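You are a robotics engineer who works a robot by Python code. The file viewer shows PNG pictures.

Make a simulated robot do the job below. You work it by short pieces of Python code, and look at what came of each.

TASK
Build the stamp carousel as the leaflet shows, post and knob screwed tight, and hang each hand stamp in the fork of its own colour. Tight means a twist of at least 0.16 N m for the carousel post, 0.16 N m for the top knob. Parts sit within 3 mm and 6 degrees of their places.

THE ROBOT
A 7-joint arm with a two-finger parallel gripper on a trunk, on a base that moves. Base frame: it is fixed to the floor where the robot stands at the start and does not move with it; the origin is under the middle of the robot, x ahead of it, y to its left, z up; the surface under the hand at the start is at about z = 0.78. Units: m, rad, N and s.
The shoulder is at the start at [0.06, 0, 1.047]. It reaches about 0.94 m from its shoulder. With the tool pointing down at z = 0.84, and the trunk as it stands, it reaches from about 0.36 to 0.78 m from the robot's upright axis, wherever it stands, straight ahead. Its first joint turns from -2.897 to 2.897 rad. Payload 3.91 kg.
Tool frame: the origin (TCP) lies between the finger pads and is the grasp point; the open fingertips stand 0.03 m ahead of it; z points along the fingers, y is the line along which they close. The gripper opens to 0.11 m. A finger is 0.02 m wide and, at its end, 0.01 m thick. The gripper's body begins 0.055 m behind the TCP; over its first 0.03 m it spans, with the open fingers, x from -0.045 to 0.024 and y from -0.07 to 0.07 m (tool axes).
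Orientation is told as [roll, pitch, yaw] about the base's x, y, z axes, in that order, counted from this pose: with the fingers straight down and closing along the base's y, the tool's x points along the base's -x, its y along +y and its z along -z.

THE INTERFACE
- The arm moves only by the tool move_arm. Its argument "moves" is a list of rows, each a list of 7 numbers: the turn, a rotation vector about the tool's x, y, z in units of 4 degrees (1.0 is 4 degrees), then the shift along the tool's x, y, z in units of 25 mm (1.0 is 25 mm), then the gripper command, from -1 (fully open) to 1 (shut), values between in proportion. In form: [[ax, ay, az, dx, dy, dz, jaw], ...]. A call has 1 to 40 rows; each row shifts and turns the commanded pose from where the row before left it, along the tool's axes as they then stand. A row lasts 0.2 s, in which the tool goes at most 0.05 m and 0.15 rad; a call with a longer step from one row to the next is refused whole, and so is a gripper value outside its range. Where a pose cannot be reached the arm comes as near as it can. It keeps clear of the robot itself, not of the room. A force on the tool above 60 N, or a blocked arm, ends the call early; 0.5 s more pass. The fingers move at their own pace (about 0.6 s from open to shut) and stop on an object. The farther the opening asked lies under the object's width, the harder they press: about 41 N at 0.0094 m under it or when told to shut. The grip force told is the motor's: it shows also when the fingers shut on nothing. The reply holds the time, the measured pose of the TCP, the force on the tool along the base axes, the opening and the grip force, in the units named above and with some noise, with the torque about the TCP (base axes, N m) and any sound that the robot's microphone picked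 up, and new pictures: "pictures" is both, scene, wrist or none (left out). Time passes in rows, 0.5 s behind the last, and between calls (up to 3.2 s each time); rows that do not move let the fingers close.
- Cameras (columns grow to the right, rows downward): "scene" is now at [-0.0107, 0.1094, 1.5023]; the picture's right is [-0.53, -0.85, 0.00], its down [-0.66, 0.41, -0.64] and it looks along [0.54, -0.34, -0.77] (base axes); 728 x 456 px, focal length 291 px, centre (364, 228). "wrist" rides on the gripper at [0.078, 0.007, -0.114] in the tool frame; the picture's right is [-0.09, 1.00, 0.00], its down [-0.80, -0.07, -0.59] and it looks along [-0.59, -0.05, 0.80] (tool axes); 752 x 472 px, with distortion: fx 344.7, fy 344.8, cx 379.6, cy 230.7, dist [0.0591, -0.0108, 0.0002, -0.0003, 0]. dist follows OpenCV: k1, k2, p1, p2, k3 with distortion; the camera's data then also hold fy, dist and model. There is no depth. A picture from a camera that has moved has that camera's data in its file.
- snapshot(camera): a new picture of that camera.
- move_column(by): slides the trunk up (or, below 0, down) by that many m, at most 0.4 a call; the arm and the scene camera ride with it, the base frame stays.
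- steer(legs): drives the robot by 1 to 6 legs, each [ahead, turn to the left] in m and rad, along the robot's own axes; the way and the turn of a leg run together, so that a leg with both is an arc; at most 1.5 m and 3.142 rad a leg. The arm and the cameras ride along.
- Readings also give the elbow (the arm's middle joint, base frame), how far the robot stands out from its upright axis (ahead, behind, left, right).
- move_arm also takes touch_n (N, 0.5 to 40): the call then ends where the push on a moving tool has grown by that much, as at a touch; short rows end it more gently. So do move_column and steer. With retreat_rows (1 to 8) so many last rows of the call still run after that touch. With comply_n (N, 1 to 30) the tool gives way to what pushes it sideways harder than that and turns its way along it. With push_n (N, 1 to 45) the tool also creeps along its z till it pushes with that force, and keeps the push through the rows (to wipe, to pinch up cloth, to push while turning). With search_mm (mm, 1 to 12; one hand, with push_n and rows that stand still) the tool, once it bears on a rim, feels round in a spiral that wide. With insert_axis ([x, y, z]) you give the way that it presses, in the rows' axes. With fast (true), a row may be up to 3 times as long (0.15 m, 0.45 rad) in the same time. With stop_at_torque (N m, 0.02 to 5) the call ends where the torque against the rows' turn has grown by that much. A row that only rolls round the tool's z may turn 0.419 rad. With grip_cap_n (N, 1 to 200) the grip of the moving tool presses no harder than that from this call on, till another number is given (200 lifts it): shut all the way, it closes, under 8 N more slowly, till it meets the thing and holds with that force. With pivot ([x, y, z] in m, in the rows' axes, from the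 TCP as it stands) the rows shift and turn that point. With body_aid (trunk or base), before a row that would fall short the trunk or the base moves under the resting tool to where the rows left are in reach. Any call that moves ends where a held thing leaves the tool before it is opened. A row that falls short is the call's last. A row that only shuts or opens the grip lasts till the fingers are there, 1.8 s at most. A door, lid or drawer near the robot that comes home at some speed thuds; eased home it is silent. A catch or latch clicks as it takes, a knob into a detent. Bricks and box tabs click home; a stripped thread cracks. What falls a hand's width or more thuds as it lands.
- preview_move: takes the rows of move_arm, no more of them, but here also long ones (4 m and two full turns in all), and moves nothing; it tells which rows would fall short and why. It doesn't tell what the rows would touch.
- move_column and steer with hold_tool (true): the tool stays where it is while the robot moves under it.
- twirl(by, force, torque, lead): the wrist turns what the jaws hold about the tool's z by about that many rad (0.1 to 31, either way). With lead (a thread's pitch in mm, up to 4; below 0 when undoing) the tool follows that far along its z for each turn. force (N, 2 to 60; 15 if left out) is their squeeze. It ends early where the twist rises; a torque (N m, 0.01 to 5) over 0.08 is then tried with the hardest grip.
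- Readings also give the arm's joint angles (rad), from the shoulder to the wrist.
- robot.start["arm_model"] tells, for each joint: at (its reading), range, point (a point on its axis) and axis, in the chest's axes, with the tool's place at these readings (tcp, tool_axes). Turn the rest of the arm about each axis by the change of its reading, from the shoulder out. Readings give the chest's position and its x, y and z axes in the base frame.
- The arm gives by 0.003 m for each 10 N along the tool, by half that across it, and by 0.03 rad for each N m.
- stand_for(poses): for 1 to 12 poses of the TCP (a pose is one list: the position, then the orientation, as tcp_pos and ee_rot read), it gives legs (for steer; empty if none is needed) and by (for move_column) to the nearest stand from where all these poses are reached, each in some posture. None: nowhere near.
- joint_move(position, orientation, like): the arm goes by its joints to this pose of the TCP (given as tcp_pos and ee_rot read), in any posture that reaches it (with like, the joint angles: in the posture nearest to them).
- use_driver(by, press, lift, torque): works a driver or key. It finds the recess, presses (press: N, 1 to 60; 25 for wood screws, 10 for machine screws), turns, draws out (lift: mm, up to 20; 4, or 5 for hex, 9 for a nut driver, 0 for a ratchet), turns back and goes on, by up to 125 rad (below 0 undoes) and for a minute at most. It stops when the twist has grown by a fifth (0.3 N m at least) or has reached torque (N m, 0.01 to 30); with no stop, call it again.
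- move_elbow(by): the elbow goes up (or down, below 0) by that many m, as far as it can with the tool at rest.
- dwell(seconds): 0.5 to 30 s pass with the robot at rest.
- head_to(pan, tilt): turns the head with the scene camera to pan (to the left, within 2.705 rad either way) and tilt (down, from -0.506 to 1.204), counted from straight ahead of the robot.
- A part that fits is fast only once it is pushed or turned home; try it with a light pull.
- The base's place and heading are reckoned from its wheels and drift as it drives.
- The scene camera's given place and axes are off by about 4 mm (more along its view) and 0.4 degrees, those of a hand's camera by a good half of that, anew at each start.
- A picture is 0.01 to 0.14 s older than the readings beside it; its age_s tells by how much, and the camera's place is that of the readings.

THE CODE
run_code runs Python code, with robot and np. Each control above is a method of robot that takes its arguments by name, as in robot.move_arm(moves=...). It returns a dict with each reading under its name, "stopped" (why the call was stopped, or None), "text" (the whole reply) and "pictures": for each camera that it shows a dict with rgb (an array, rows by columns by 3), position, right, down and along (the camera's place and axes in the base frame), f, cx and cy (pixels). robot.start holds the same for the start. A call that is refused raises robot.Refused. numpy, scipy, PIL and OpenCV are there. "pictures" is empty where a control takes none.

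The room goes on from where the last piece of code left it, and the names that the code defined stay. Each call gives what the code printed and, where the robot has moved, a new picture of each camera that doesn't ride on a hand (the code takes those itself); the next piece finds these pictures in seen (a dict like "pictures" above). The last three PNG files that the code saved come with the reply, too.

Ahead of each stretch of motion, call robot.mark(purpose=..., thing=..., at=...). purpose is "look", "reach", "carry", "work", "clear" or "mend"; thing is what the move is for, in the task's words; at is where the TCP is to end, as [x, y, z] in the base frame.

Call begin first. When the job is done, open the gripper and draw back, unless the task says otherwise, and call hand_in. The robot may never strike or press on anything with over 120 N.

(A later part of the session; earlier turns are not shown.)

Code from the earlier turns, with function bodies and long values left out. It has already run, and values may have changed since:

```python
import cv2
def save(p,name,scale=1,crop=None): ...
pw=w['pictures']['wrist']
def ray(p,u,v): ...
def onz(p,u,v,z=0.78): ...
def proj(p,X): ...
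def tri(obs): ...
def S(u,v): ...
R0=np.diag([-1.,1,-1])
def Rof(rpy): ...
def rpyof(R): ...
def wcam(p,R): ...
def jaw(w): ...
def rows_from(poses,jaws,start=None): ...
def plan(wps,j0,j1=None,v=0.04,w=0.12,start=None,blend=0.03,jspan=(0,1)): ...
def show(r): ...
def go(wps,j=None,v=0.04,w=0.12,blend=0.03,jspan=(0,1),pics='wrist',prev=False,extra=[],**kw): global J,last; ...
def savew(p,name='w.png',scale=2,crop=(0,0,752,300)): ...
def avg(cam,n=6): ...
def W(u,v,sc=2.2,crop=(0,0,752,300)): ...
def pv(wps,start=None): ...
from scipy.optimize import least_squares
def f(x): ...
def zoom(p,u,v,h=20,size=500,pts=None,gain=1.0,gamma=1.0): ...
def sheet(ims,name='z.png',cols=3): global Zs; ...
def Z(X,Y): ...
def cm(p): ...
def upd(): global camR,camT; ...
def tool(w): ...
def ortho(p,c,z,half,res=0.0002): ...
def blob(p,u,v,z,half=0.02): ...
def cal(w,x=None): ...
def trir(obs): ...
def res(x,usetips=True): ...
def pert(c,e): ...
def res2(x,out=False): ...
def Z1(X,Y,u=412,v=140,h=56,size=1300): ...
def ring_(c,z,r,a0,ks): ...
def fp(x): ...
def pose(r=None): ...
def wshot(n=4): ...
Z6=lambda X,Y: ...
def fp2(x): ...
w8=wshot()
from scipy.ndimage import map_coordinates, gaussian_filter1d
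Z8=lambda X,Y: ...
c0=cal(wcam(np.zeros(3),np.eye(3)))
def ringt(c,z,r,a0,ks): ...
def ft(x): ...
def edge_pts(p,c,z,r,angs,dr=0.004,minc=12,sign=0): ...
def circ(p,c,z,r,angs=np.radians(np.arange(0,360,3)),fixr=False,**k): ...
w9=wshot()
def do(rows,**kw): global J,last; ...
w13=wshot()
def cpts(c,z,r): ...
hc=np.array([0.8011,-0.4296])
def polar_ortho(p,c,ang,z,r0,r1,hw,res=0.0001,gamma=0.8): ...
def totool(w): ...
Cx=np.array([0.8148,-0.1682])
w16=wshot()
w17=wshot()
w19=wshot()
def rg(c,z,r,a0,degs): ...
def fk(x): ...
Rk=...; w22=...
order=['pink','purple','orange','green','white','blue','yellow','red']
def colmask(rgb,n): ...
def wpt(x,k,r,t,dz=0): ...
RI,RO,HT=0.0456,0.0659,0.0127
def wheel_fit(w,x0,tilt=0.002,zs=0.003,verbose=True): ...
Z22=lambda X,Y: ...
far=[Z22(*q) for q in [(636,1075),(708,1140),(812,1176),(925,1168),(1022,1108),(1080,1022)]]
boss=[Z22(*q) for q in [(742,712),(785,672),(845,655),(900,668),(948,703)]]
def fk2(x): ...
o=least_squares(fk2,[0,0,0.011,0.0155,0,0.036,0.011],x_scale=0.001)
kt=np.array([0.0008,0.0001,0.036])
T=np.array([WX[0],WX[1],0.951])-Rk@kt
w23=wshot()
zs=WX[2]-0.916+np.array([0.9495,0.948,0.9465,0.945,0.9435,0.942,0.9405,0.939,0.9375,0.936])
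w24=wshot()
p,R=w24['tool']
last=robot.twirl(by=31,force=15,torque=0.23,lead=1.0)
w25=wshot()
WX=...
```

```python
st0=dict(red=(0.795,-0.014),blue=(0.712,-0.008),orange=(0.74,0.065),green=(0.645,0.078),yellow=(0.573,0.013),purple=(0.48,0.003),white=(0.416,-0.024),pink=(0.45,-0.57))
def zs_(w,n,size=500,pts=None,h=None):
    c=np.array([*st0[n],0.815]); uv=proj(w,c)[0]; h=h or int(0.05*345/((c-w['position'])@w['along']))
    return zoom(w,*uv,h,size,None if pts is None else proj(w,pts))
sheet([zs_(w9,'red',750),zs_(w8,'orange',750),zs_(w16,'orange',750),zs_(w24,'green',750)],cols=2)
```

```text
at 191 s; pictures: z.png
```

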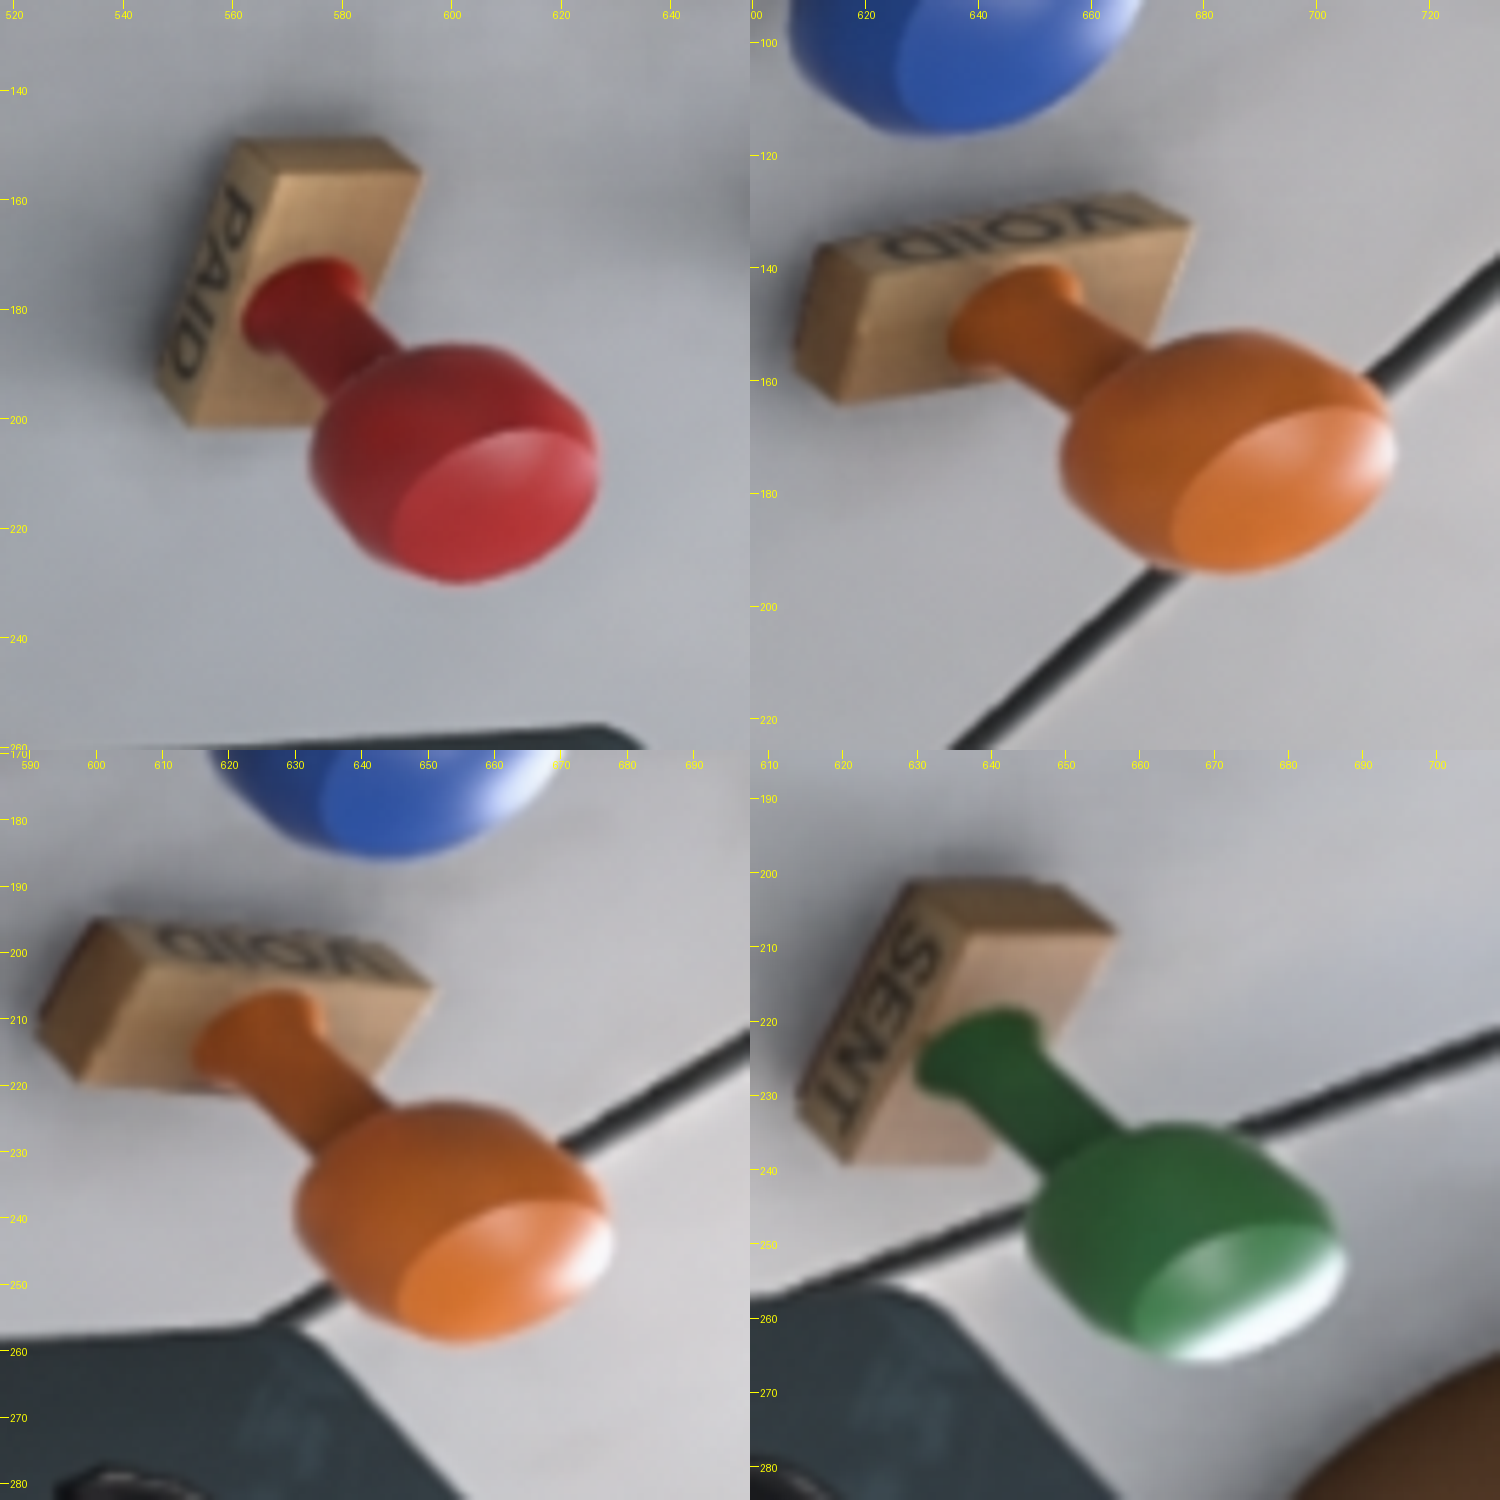

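```python
blk={'red':(w9,[Z(*q) for q in [(423,172),(280,174),(190,429)]],[Z(*q) for q in[(382,137),(235,139),(153,386)]]),
     'orange':(w8,[Z(*q) for q in [(1196,222),(873,275),(837,406)]],[Z(*q) for q in[(1135,190),(820,246),(793,372)]]),
     'green':(w24,[Z(*q) for q in [(1121,933),(973,934),(846,1166)]],[Z(*q) for q in[(1060,884),(908,880),(795,1110)]])}
def carve(w,n,c,ref):
    m=colmask(w['rgb'],n).astype(np.uint8)
    return m
for n,(w_,top,bot) in blk.items():
    T_=np.array([onz(w_,*q,0.795) for q in top]); B_=np.array([onz(w_,*q,0.782) for q in bot]); c=(T_[0]+T_[2])/2
    print(n,c,np.linalg.norm(np.diff(T_,axis=0),axis=1),[np.degrees(np.arctan2(d[1],d[0])).round(1) for d in np.diff(T_,axis=0)],(B_-T_)[:,:2].mean(0))
    st0[n]=tuple(c[:2])
def prof(w,n,fn):
    g=w['rgb'].astype(float); s=fn(g); out=[]
    c=np.array(st0[n]); d=c-w['position'][:2]; d/=np.linalg.norm(d); a=np.radians(np.arange(0,360,6))
    for z in np.arange(0.796,0.850,0.002):
        best=0
        for r in np.arange(0.001,0.02,0.0002):
            ok=False
            for sh in np.arange(-0.001,0.0011,0.00025):
                cc=c+sh*np.array([-d[1],d[0]])
                uv=proj(w,np.stack([cc[0]+r*np.cos(a),cc[1]+r*np.sin(a),np.full(60,z)],1))
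                if map_coordinates(s,uv[:,::-1].T,order=1).min()>0: ok=True;break
            if not ok: break
            best=r
        out.append((round((z-.78)*1000),round(float(best)*1000,1)))
    return out
print(prof(w9,'red',lambda g:(g[...,0]-1.45*g[...,1])+40*(np.hypot(*(np.mgrid[:472,:752]-np.array([208,615])[:,None,None]))<11.5)))
polar=[(0.009,0.795),(0.0055,0.801),(0.0055,0.818),(0.015,0.827),(0.016,0.833),(0.0155,0.838),(0.013,0.844)]
def spts(n): return np.vstack([cpts(st0[n],z,r) for r,z in polar])
sheet([zs_(w9,'red',750,spts('red')),zs_(w24,'green',750,spts('green'))],cols=2)
savew(w19,'w.png',9,(510,160,640,235))
```

```text
red [ 0.7955 -0.0143  0.795 ] [0.0184 0.0397] [np.float64(-63.1), np.float64(27.0)] [0.0004 0.0004]
orange [0.7414 0.0634 0.795 ] [0.0392 0.0197] [np.float64(-54.1), np.float64(35.7)] [0.0003 0.001 ]
green [0.6507 0.0782 0.795 ] [0.0187 0.0389] [np.float64(-29.2), np.float64(60.2)] [ 0.0001 -0.0002]
[(16, 7.8), (18, 7.0), (20, 6.2), (22, 5.6), (24, 5.4), (26, 5.4), (28, 5.2), (30, 5.2), (32, 5.2), (34, 5.4), (36, 5.6), (38, 6.2), (40, 7.2), (42, 8.4), (44, 9.6), (46, 10.8), (48, 12.0), (50, 12.6), (52, 12.8), (54, 12.8), (56, 12.8), (58, 13.0), (60, 12.8), (62, 12.2), (64, 11.4), (66, 10.0), (68, 7.8)]
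at 191 s; pictures: z.png, w.png
```

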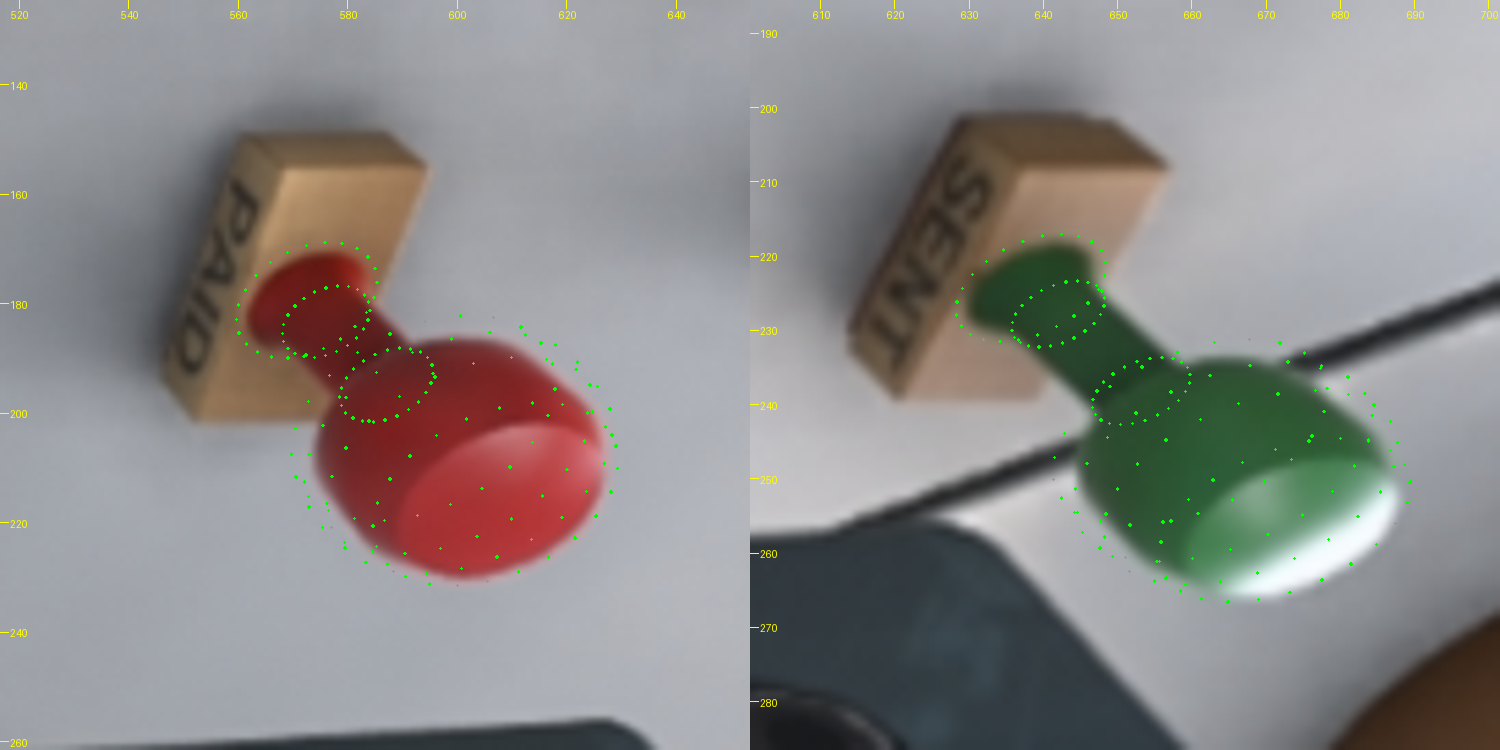

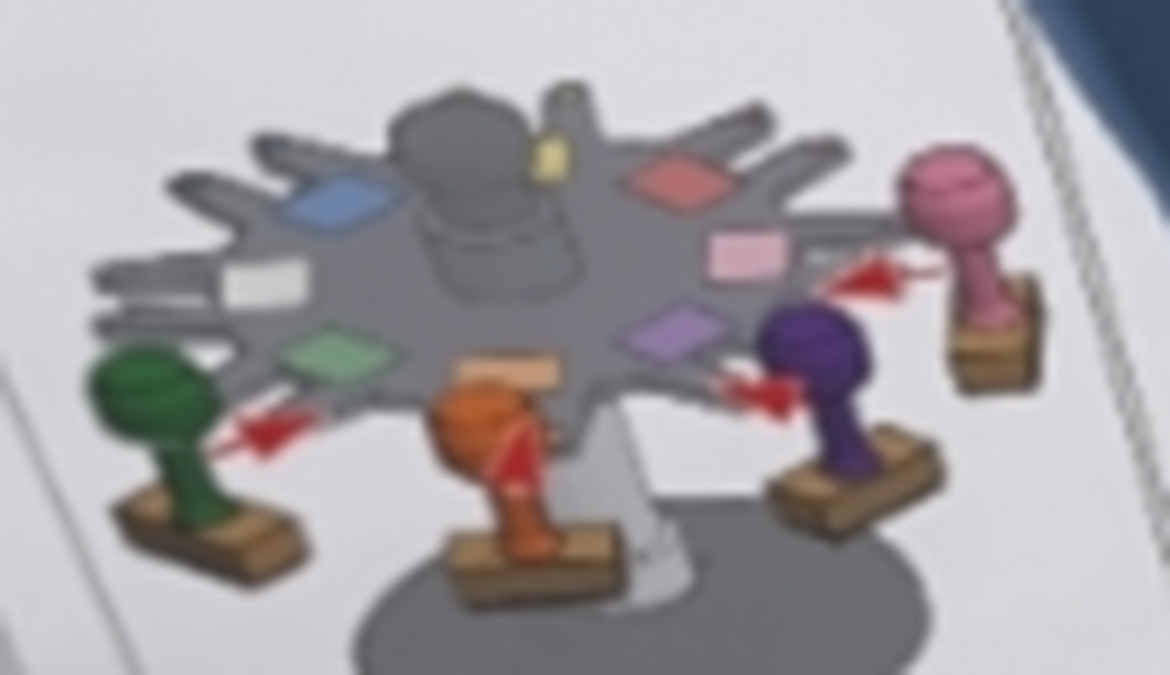

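```python
from scipy.optimize import minimize
from scipy.ndimage import gaussian_filter
HEAD=[(0.0115,0.047),(0.0128,0.050),(0.0129,0.059),(0.0113,0.0645)]
NECK=[(0.0076,0.015),(0.0056,0.045)]
A48=np.radians(np.arange(0,360,10))
def hull(uv): return cv2.convexHull(uv.astype(np.float32))[:,0].astype(float)
def rings(c,z0,pr): return np.vstack([np.stack([c[0]+r*np.cos(A48),c[1]+r*np.sin(A48),np.full(36,z0+h)],1) for r,h in pr])
def samp(poly,n):
    P=np.vstack([poly,poly[:1]]); d=np.diff(P,axis=0); l=np.linalg.norm(d,axis=1)+1e-9; s=np.r_[0,np.cumsum(l)]
    t=(np.arange(n)+.5)/n*s[-1]; i=np.searchsorted(s,t)-1; return P[i]+d[i]*((t-s[i])/l[i])[:,None],np.stack([d[i,1],-d[i,0]],1)/l[i][:,None]
def inside(poly,pts,m=1.5):
    d=np.roll(poly,-1,0)-poly; n=np.stack([d[:,1],-d[:,0]],1); n/=np.linalg.norm(n,axis=1)[:,None]+1e-9
    n*=np.sign(((poly-poly.mean(0))*n).sum(1))[:,None]
    return (((pts[:,None]-poly[None])*n[None]).sum(2)<m).all(1)
def fingers(width):
    o=[]
    for s in(-1,1):
        for th,z1 in((0.011,0.03),(0.019,0.008)):
            o.append(hull(proj(c0,np.array([[x,s*(width/2+y),z] for x in(-.01,.01) for y in(0,th) for z in(z1,-0.05)]))))
    return o
def smodel(w,x,z0,occ=[]):
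    e=np.array([np.cos(x[2]),np.sin(x[2])]);t=np.array([-e[1],e[0]])
    cs=np.array([x[:2]+a*0.0197*e+b*0.0095*t for a,b in[(1,1),(1,-1),(-1,-1),(-1,1)]])
    U=proj(w,np.vstack([np.c_[cs,np.full(4,z0+0.015)],np.c_[cs,np.full(4,z0+0.0022)],rings(x,z0,HEAD),rings(x,z0,NECK)]))
    H=hull(U[8:8+144]);N=hull(U[152:])
    bp,bn=[np.vstack(a) for a in zip(samp(U[:4],70),samp(hull(U[:8]),70))]
    k=~(inside(H,bp)|inside(N,bp)); hp,hn=samp(H,70)
    P=np.vstack([bp[k],hp]);Nn=np.vstack([bn[k],hn]); k=(P[:,0]>1)&(P[:,0]<750)&(P[:,1]>1)&(P[:,1]<290-P[:,0]*0.054)
    for o in occ: k&=~inside(o,P,2)
    return P[k],Nn[k]
def stamp_fit(w,x0,z0=0.78,occ=[],wide=True,freez=False,yaws=None):
    lab=cv2.cvtColor(w['rgb'].astype(np.float32)/255,cv2.COLOR_RGB2LAB)*np.array([0.6,1,1],np.float32)
    def mk(s):
        gx=gaussian_filter(lab,(s,s,0),order=(0,1,0));gy=gaussian_filter(lab,(s,s,0),order=(1,0,0))
        def sc(y):
            P,N=smodel(w,np.array([y[0]/1000,y[1]/1000,y[2]/20]),z0+(y[3]/1000 if len(y)>3 else 0),occ)
            if len(P)<20: return 0
            m=[P[:,1],P[:,0]]
            g=np.stack([map_coordinates(gx[...,c],m,order=1)*N[:,0]+map_coordinates(gy[...,c],m,order=1)*N[:,1] for c in range(3)],1)
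            return -np.sqrt(np.linalg.norm(g,axis=1)).mean()
        return sc
    y=np.array([x0[0]*1000,x0[1]*1000,x0[2]*20]); s2=mk(2.0); s1=mk(0.9)
    def nm(s,y,d): return minimize(s,y,method='Nelder-Mead',options=dict(initial_simplex=np.vstack([y,y+d*np.eye(len(y))]),xatol=0.03,fatol=1e-3))
    cands=[y]
    if wide:
        G=[y+[a,b,c*20] for a in(-5,-2.5,0,2.5,5) for b in(-5,-2.5,0,2.5,5) for c in (yaws if yaws is not None else(-.15,0,.15))]
        cands=[G[i] for i in np.argsort([s2(g) for g in G])[:4]]
    rs=[nm(s1,nm(s2,c,1.5).x,0.5) for c in cands]; o=min(rs,key=lambda r:r.fun)
    if freez: o=nm(s1,np.r_[o.x,0],0.7)
    x=np.array([o.x[0]/1000,o.x[1]/1000,o.x[2]/20,z0+(o.x[3]/1000 if freez else 0)]); print('stamp',x[[0,1,3]],'beta %.1f'%np.degrees(x[2]),'score %.2f'%-o.fun); return x
def sview(w,x,size=500,occ=[]):
    c=np.array([x[0],x[1],x[3]+0.035]); uv=proj(w,c)[0]; h=int(0.042*345/((c-w['position'])@w['along']))
    return zoom(w,*uv,h,size,smodel(w,x,x[3],occ)[0])
ST={}; ims=[]; cpw=cal(pw); ally=np.radians(np.arange(-90,90,15))
for n,w_,x0 in [('red',w9,(.7955,-.0143,.47)),('orange',w17,(.7414,.0634,-.94)),('green',w24,(.6507,.078,1.05)),('blue',w24,(.714,-.008,-.6)),('yellow',w22,(.576,.013,.8)),('white',cpw,(.418,-.032,-.8)),('pink',cpw,(.45,-.575,-.4))]:
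    print(n,end=' '); ST[n]=stamp_fit(w_,x0,yaws=(-.4,-.2,0,.2,.4)); ims.append(sview(w_,ST[n]))
s7=avg('scene'); ims.append(zoom(s7,324,275,14)); ims.append(zoom(s7,520,277,14))
sheet(ims)
```

```text
red stamp [ 0.7955 -0.0142  0.78  ] beta 28.1 score 2.59
orange stamp [0.7407 0.063  0.78  ] beta -53.9 score 2.72
green stamp [0.6512 0.0775 0.78  ] beta 60.9 score 2.26
blue stamp [ 0.7183 -0.0077  0.78  ] beta -29.2 score 2.35
yellow stamp [0.5818 0.0125 0.78  ] beta 50.9 score 2.55
white stamp [ 0.4188 -0.0311  0.78  ] beta -41.4 score 2.09
pink stamp [ 0.4495 -0.5694  0.78  ] beta -34.2 score 2.38
at 191 s; pictures: z.png
```

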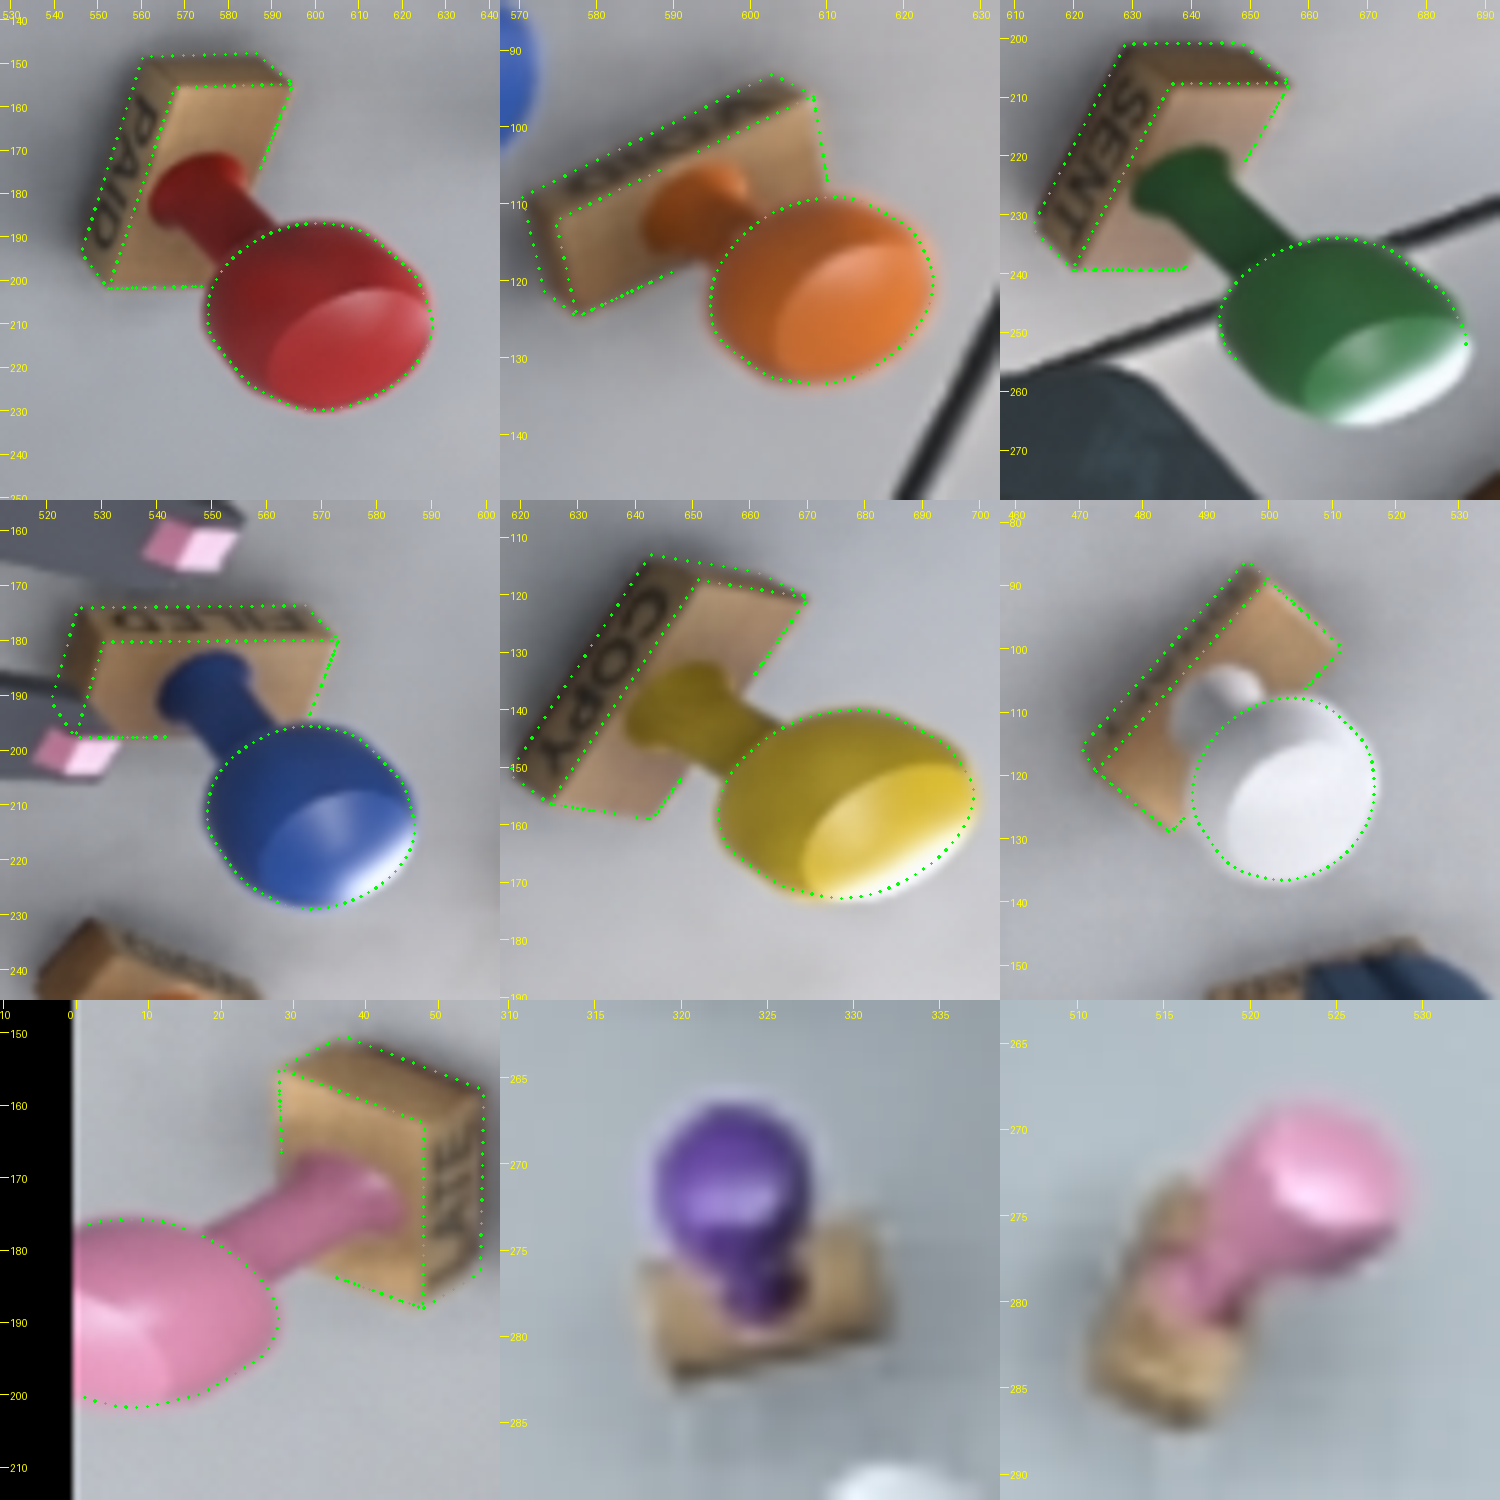

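```python
ST['pink'][:2]+=[0.005,0.004]; ST['white'][:2]+=[0.003,0.005]; ST['purple']=np.array([0.488,0.002,np.radians(-80),0.78])
Y=lambda d: Rof([0,0,np.radians(d)])
OPEN=jaw(0.04); J=jaw(0.0465)
p,R=pose(); s=ST['pink']
robot.mark(purpose='reach',thing='pink stamp',at=[s[0],s[1],0.8575])
wp=[((p[0],p[1],1.04),Y(-47)),((0.77,-0.25,1.14),Y(-25)),((0.56,-0.50,1.14),Y(30)),((s[0],s[1],1.02),Y(56)),((s[0],s[1],0.895),Y(56))]
go(wp,prev=True,blend=0.05)
r=go(wp,j=OPEN,blend=0.05)
w=wshot(3); occ=fingers(last['width']); s=ST['pink']=stamp_fit(w,s,occ=occ); sview(w,s,700,occ).save('z1.png')
```

```text
22 every row is in reach
{'stopped': None, 'clock': 195.7, 'tcp_pos': [0.4557, -0.5654, 0.8948], 'ee_rot': [-0.003, -0.005, 0.975], 'wrist_force': [-0.4, 0.1, 0.7], 'wrist_torque': [0.03, 0.03, 0.02], 'width': 0.0404, 'finger_force': 0.0, 'joint angles': [0.895, 0.693, -0.014, 2.162, 0.051, 0.286, -1.923]}
tool [ 0.4537 -0.5673  0.8945] [-0.0036 -0.0032  0.9761]
stamp [ 0.4564 -0.569   0.78  ] beta -35.1 score 2.20
at 196 s; pictures: scene, z1.png
```

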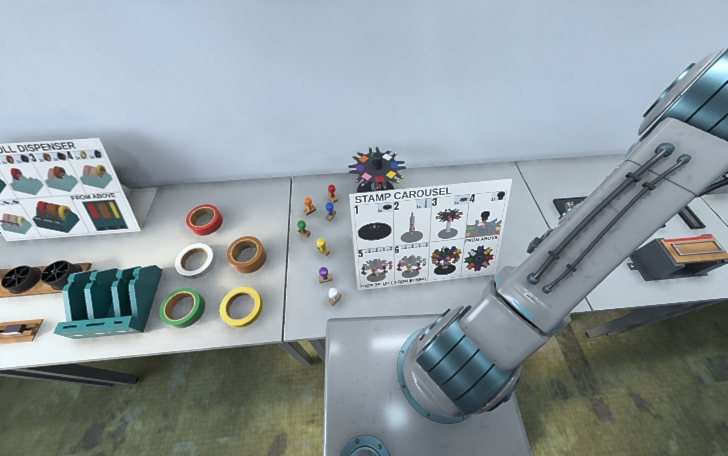

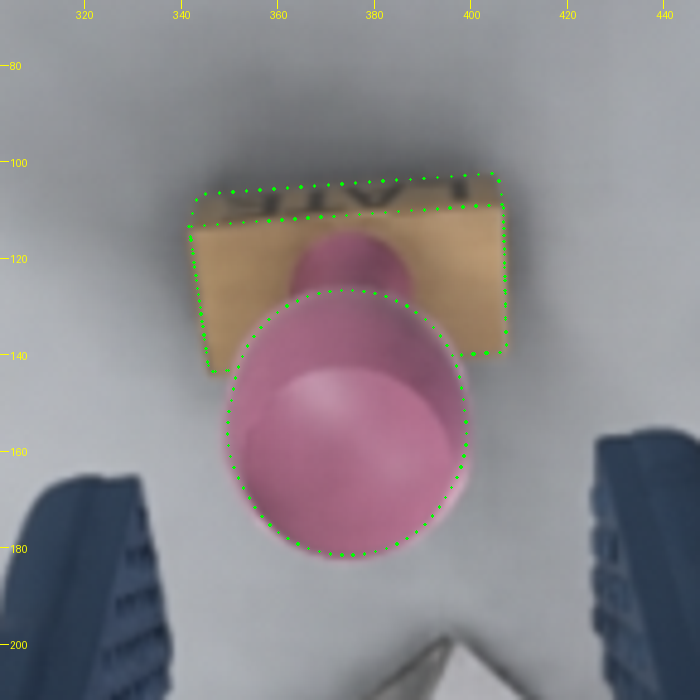

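```python
ZG=0.8575
cv0=cal(wcam(np.array([0,0,ZG]),R0))
def held(w,b0=np.pi/2):
    c=dict(cv0); c['rgb']=w['rgb']; occ=fingers(last['width'])
    x=stamp_fit(c,(0,0,b0),occ=occ,wide=False); return x,sview(c,x,500,occ)
def grip(s,yaw):
    R=Y(yaw); return go([((s[0],s[1],0.878),R),((s[0],s[1],ZG),R)],v=0.016,blend=0.008,extra=[[0]*6+[1.0]],pics=None)
r=grip(s,np.degrees(s[2])+90)
w=wshot(3); H,im=held(w); im.save('z1.png')
```

```text
{'stopped': None, 'clock': 197.3, 'tcp_pos': [0.4582, -0.5671, 0.857], 'ee_rot': [0.003, 0.001, 0.959], 'wrist_force': [0.1, -0.6, 0.8], 'wrist_torque': [0.03, -0.04, -0.02], 'width': 0.0254, 'finger_force': 40.7, 'joint angles': [0.887, 0.796, -0.017, 2.126, 0.051, 0.225, -1.899]}
tool [ 0.4572 -0.5703  0.8582] [ 0.0044 -0.0007  0.9585]
stamp [0.0004 0.0002 0.78  ] beta 89.2 score 2.04
at 197 s; pictures: scene, z1.png
```

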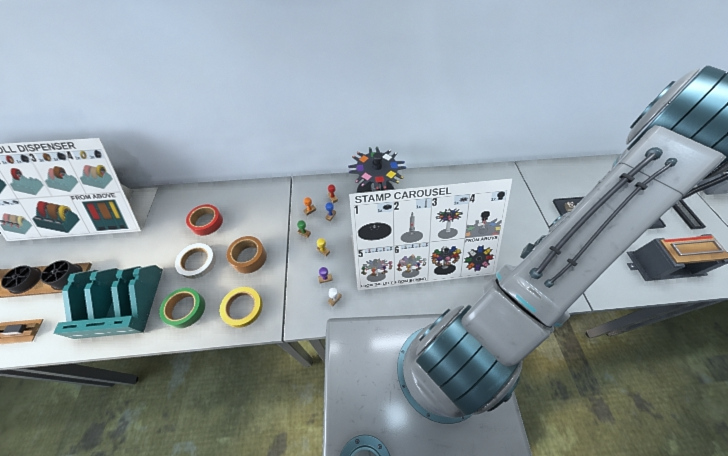

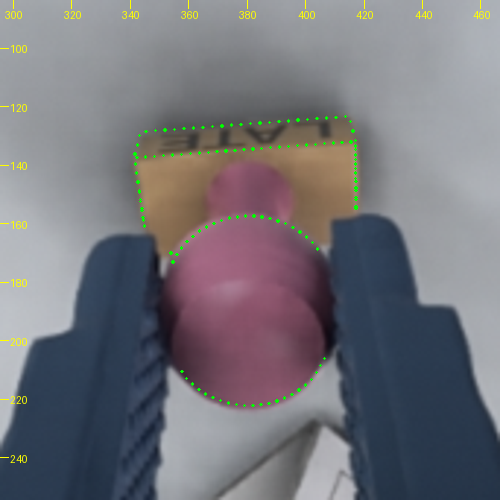

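```python
def fork_pose(WX,k,r,dz,H,dphi=0):
    phi=WX[3]-k*np.pi/4+dphi; psi=phi-np.pi/2-H[2]; psi=(psi+np.pi)%(2*np.pi)-np.pi
    c,s_=np.cos(psi),np.sin(psi)
    P=np.array([WX[0]+r*np.cos(phi)-(c*H[0]-s_*H[1]),WX[1]+r*np.sin(phi)-(s_*H[0]+c*H[1]),WX[2]+DZ+dz]); return P,Rof([0,0,psi])
DZ=0.0345; RS=0.0745
P,R=fork_pose(WX,0,0.117,0.007,H); print(P,rpyof(R))
robot.mark(purpose='carry',thing='pink stamp',at=fork_pose(WX,0,RS,0,H)[0].tolist())
wp=[((s[0],s[1],0.98),Y(55)),((0.50,-0.50,1.17),Y(35)),((P[0],P[1]-0.03,1.17),Y(-30)),(P+[0,0,0.08],R),(P,R)]
go(wp,prev=True,blend=0.05)
r=go(wp,blend=0.05)
w=wshot(3); H,im=held(w); WX=wheel_fit(w,WX); savew(w); im.save('z1.png')
```

```text
[ 0.7261 -0.0916  0.9565] [ 0.      0.     -0.6976]
26 every row is in reach
{'stopped': None, 'clock': 203.0, 'tcp_pos': [0.7249, -0.0873, 0.9539], 'ee_rot': [-0.003, -0.003, -0.694], 'wrist_force': [-0.5, -0.2, -0.6], 'wrist_torque': [-0.01, -0.03, 0.01], 'width': 0.0254, 'finger_force': 41.4, 'joint angles': [-0.262, 0.775, 0.042, 1.662, -0.052, 0.709, 1.033]}
tool [ 0.7267 -0.0878  0.9544] [-0.0036 -0.0016 -0.6956]
stamp [0.0011 0.0003 0.78  ] beta 90.2 score 2.15
Traceback (most recent call last):
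  File "code44", line 12, in <module>
    w=wshot(3); H,im=held(w); WX=wheel_fit(w,WX); savew(w); im.save('z1.png')
                                 ~~~~~~~~~^^^^^^
  File "code36", line 32, in wheel_fit
    o=least_squares(f,np.r_[x,0],loss='soft_l1',x_scale=0.001); x=o.x[:6]
  File "code36", line 29, in f
    nrm=np.array([-y[4],-y[5],1]); s=((y[:3]-w['position'])@nrm)/(D@nrm); X=w['position']+D*s[:,None]-y[:3]
                                                                  ~^~~~
ValueError: matmul: Input operand 1 has a mismatch in its core dimension 0, with gufunc signature (n?,k),(k,m?)->(n?,m?) (size 3 is different from 0)
at 203 s; pictures: scene
```

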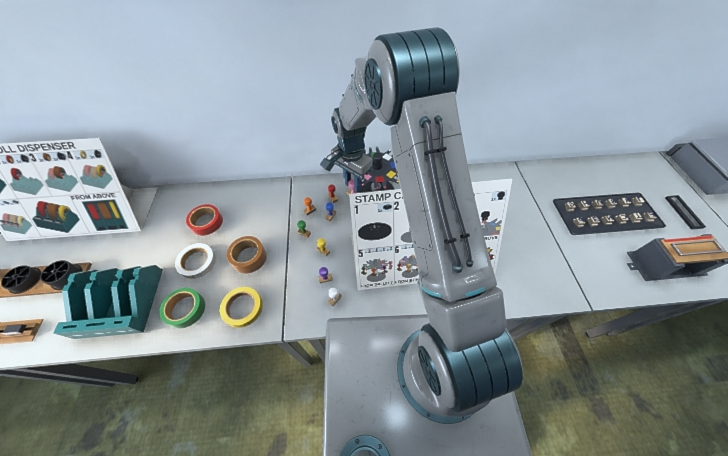

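```python
def fork_pts(WX,ks=range(8)):
    o=[]
    for k in ks:
        for sg in(-1,1):
            for (r0,t0),(r1,t1) in [((.0677,.0065),(.0875,.0065)),((.0875,.0065),(.0933,.0105)),((.0933,.0105),(.0933,.0152)),((.0933,.0152),(.0645,.02))]:
                o.append(wpt(WX,k,np.linspace(r0,r1,6),sg*np.linspace(t0,t1,6)))
    return np.vstack(o)
savew(w); zoom(w,380,200,110,1100,proj(w,fork_pts(WX))).save('z1.png')
```

```text
at 203 s; pictures: w.png, z1.png
```

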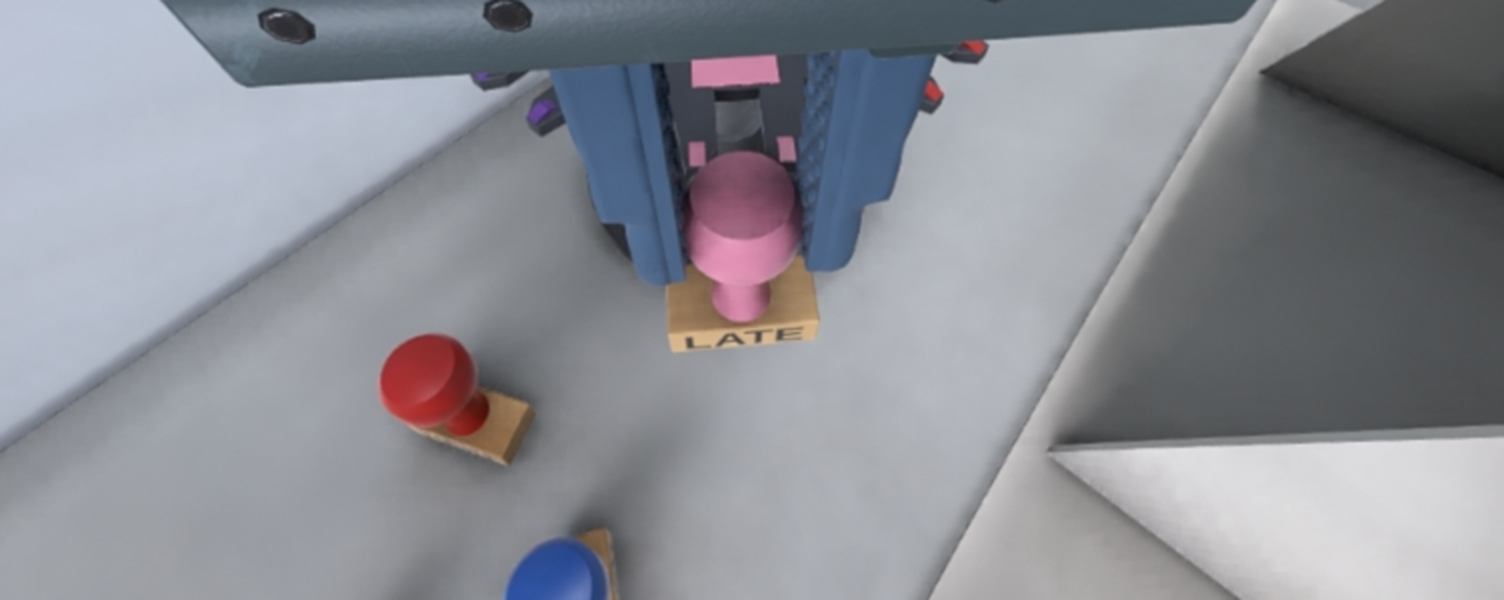

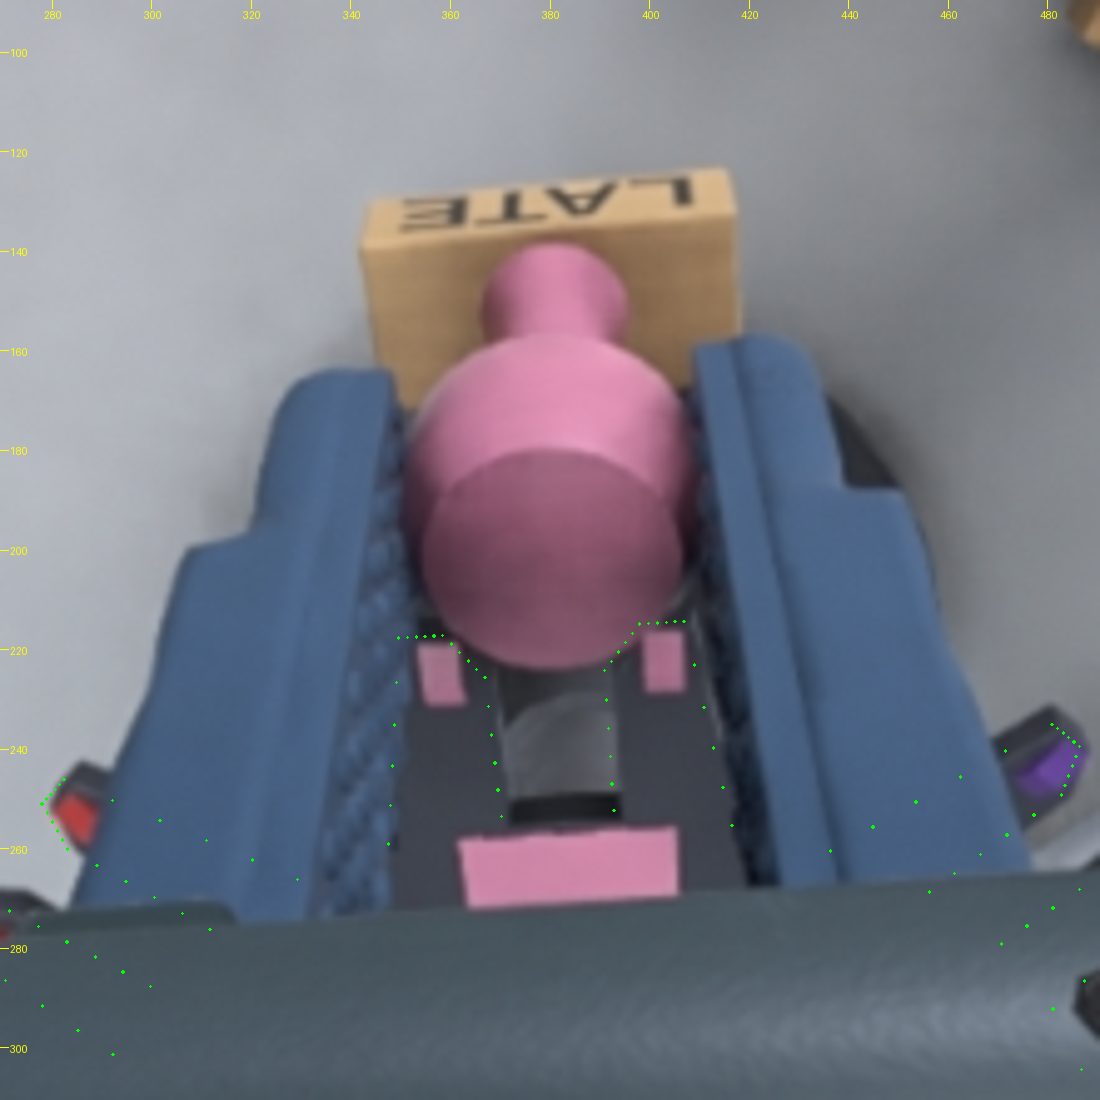

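```python
def fork_fit(w,WX,k,span=0.005):
    lab=cv2.cvtColor(w['rgb'].astype(np.float32)/255,cv2.COLOR_RGB2LAB)
    F=lab[...,0]*0.6+np.hypot(lab[...,1],lab[...,2])   # colour patches stand out from the dark wheel
    E=[(RO,t,1,0,0) for t in np.linspace(-.011,.011,12)]
    for sg in(-1,1):
        E+=[(r,sg*HT,0,sg,0) for r in np.linspace(.056,.065,8)]
        E+=[(.0853,sg*t,-1,0,0) for t in np.linspace(.0105,.0135,3)]
        E+=[(r,sg*.0095,0,-sg,.0007) for r in np.linspace(.086,.091,4)]+[(r,sg*.0145,0,sg,.0007) for r in np.linspace(.086,.091,4)]
    E=np.array(E); a=WX[3]-k*np.pi/4; e=np.array([np.cos(a),np.sin(a)]); t=np.array([-e[1],e[0]])
    def X(y): x=np.array(WX); x[:2]+=(y[0]*e+y[1]*t)/1000; return x
    def sc(y,d,G):
        u1=proj(w,wpt(X(y),k,E[:,0]-d*E[:,2],E[:,1]-d*E[:,3],E[:,4])); u2=proj(w,wpt(X(y),k,E[:,0]+d*E[:,2],E[:,1]+d*E[:,3],E[:,4]))
        return -(map_coordinates(G,u1[:,::-1].T,order=1)-map_coordinates(G,u2[:,::-1].T,order=1)).mean()
    G=gaussian_filter(F,0.8); g=np.arange(-span*1000,span*1000+.1,0.5)
    y=min(([a_,b_] for a_ in g for b_ in g),key=lambda y:sc(y,0.001,G))
    o=minimize(sc,y,args=(0.0004,G),method='Nelder-Mead',options=dict(initial_simplex=np.vstack([y,y+0.4*np.eye(2)]),xatol=0.02))
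    print('fork shift mm (radial, tangential)',o.x,'score %.1f'%-o.fun); x=X(o.x)
    return x,-o.fun,zoom(w,380,205,85,600,proj(w,np.vstack([wpt(x,k,E[:,0],E[:,1],E[:,4]),fork_pts(x,[k])])))
WL,sc_,im1=fork_fit(w,WX,0); H[0]=0.0007
p,R=pose(); r0=np.linalg.norm(p[:2]-WL[:2]); print(r0)
if sc_>5 and np.linalg.norm(WL[:2]-WX[:2])<0.003:
    seq=[(0.112,.007),(0.105,.007),(0.098,.007),(0.091,.007),(0.084,.0065),(0.078,.006),(RS,.004)]
    r=do(rows_from([fork_pose(WL,0,a,b,H) for a,b in seq],[1]*len(seq)),touch_n=3)
    if not r['stopped']:
        r=do([[0,0,0,0,0,0.001/0.025,1]]*8,touch_n=2)
    wa=wshot(3); H2,im=held(wa); savew(wa); sheet([im1,zoom(wa,380,205,85,600,proj(wa,fork_pts(WL)))])
```

```text
fork shift mm (radial, tangential) [-1.0967 -0.9355] score 15.0
0.12058384890469923
{'stopped': None, 'clock': 205.4, 'tcp_pos': [0.7569, -0.1195, 0.9536], 'ee_rot': [-0.002, -0.003, -0.712], 'wrist_force': [0.3, -0.4, 0.1], 'wrist_torque': [-0.05, -0.03, 0.0], 'width': 0.0254, 'finger_force': 40.8, 'joint angles': [-0.195, 0.824, 0.038, 1.562, -0.047, 0.759, 0.976]}
["joints allow a turn about the tool's z of: [2.793, -4.712]"]
{'stopped': None, 'clock': 207.3, 'tcp_pos': [0.7591, -0.1198, 0.9459], 'ee_rot': [-0.004, -0.002, -0.712], 'wrist_force': [0.9, 0.8, -0.4], 'wrist_torque': [0.0, 0.0, -0.02], 'width': 0.0254, 'finger_force': 41.3, 'joint angles': [-0.197, 0.838, 0.037, 1.56, -0.047, 0.745, 0.974]}
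["joints allow a turn about the tool's z of: [2.793, -4.712]"]
tool [ 0.7587 -0.1191  0.9462] [-0.0051 -0.0018 -0.714 ]
stamp [0.0006 0.001  0.78  ] beta 90.4 score 2.10
at 207 s; pictures: scene, w.png, z.png
```

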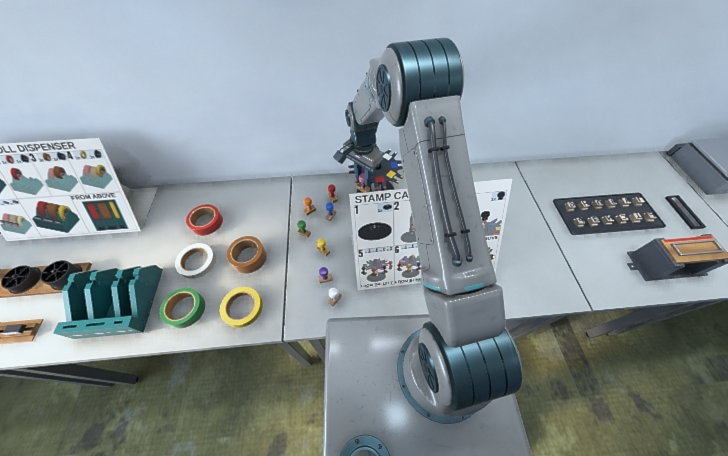

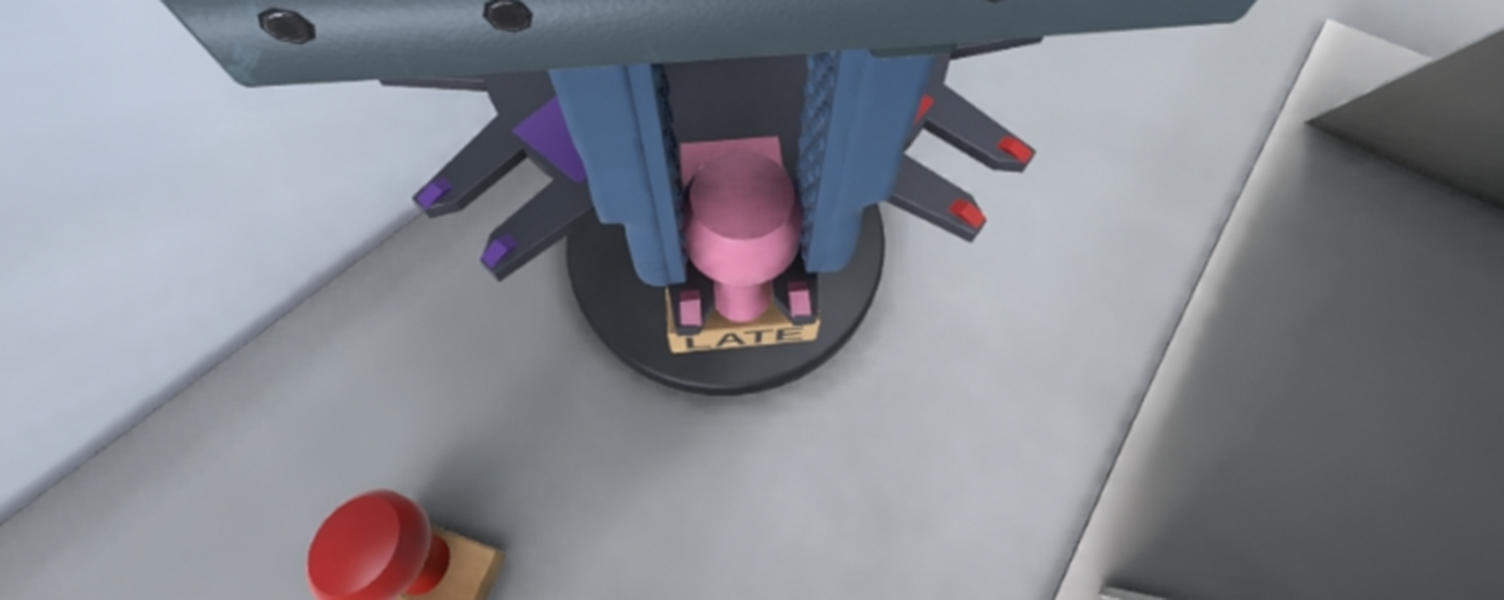

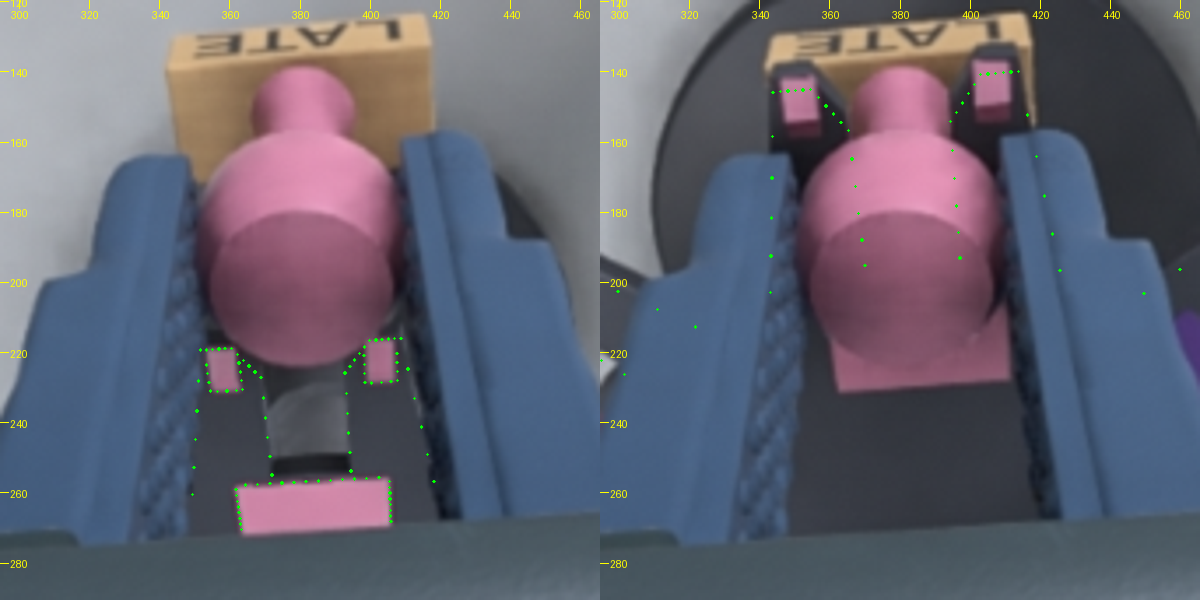

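```python
print(circ(wa,WX,0.7835,0.0709,sign=1,minc=25))
sheet([zoom(wa,515,195,45,750,proj(wa,fork_pts(WL))),zoom(wa,265,215,45,750,proj(wa,fork_pts(WL))),zoom(wa,380,150,45,750,proj(wa,fork_pts(WL))),zoom(wa,380,215,45,750)],cols=2)
stamp_fit(wa,ST['red']); stamp_fit(w,ST['red'])
```

```text
(array([ 0.8149, -0.1672,  0.07  ]), 48, 63)
stamp [ 0.7963 -0.0125  0.78  ] beta 26.8 score 2.53
stamp [ 0.7965 -0.0132  0.78  ] beta 27.1 score 2.57
at 207 s; pictures: z.png
```

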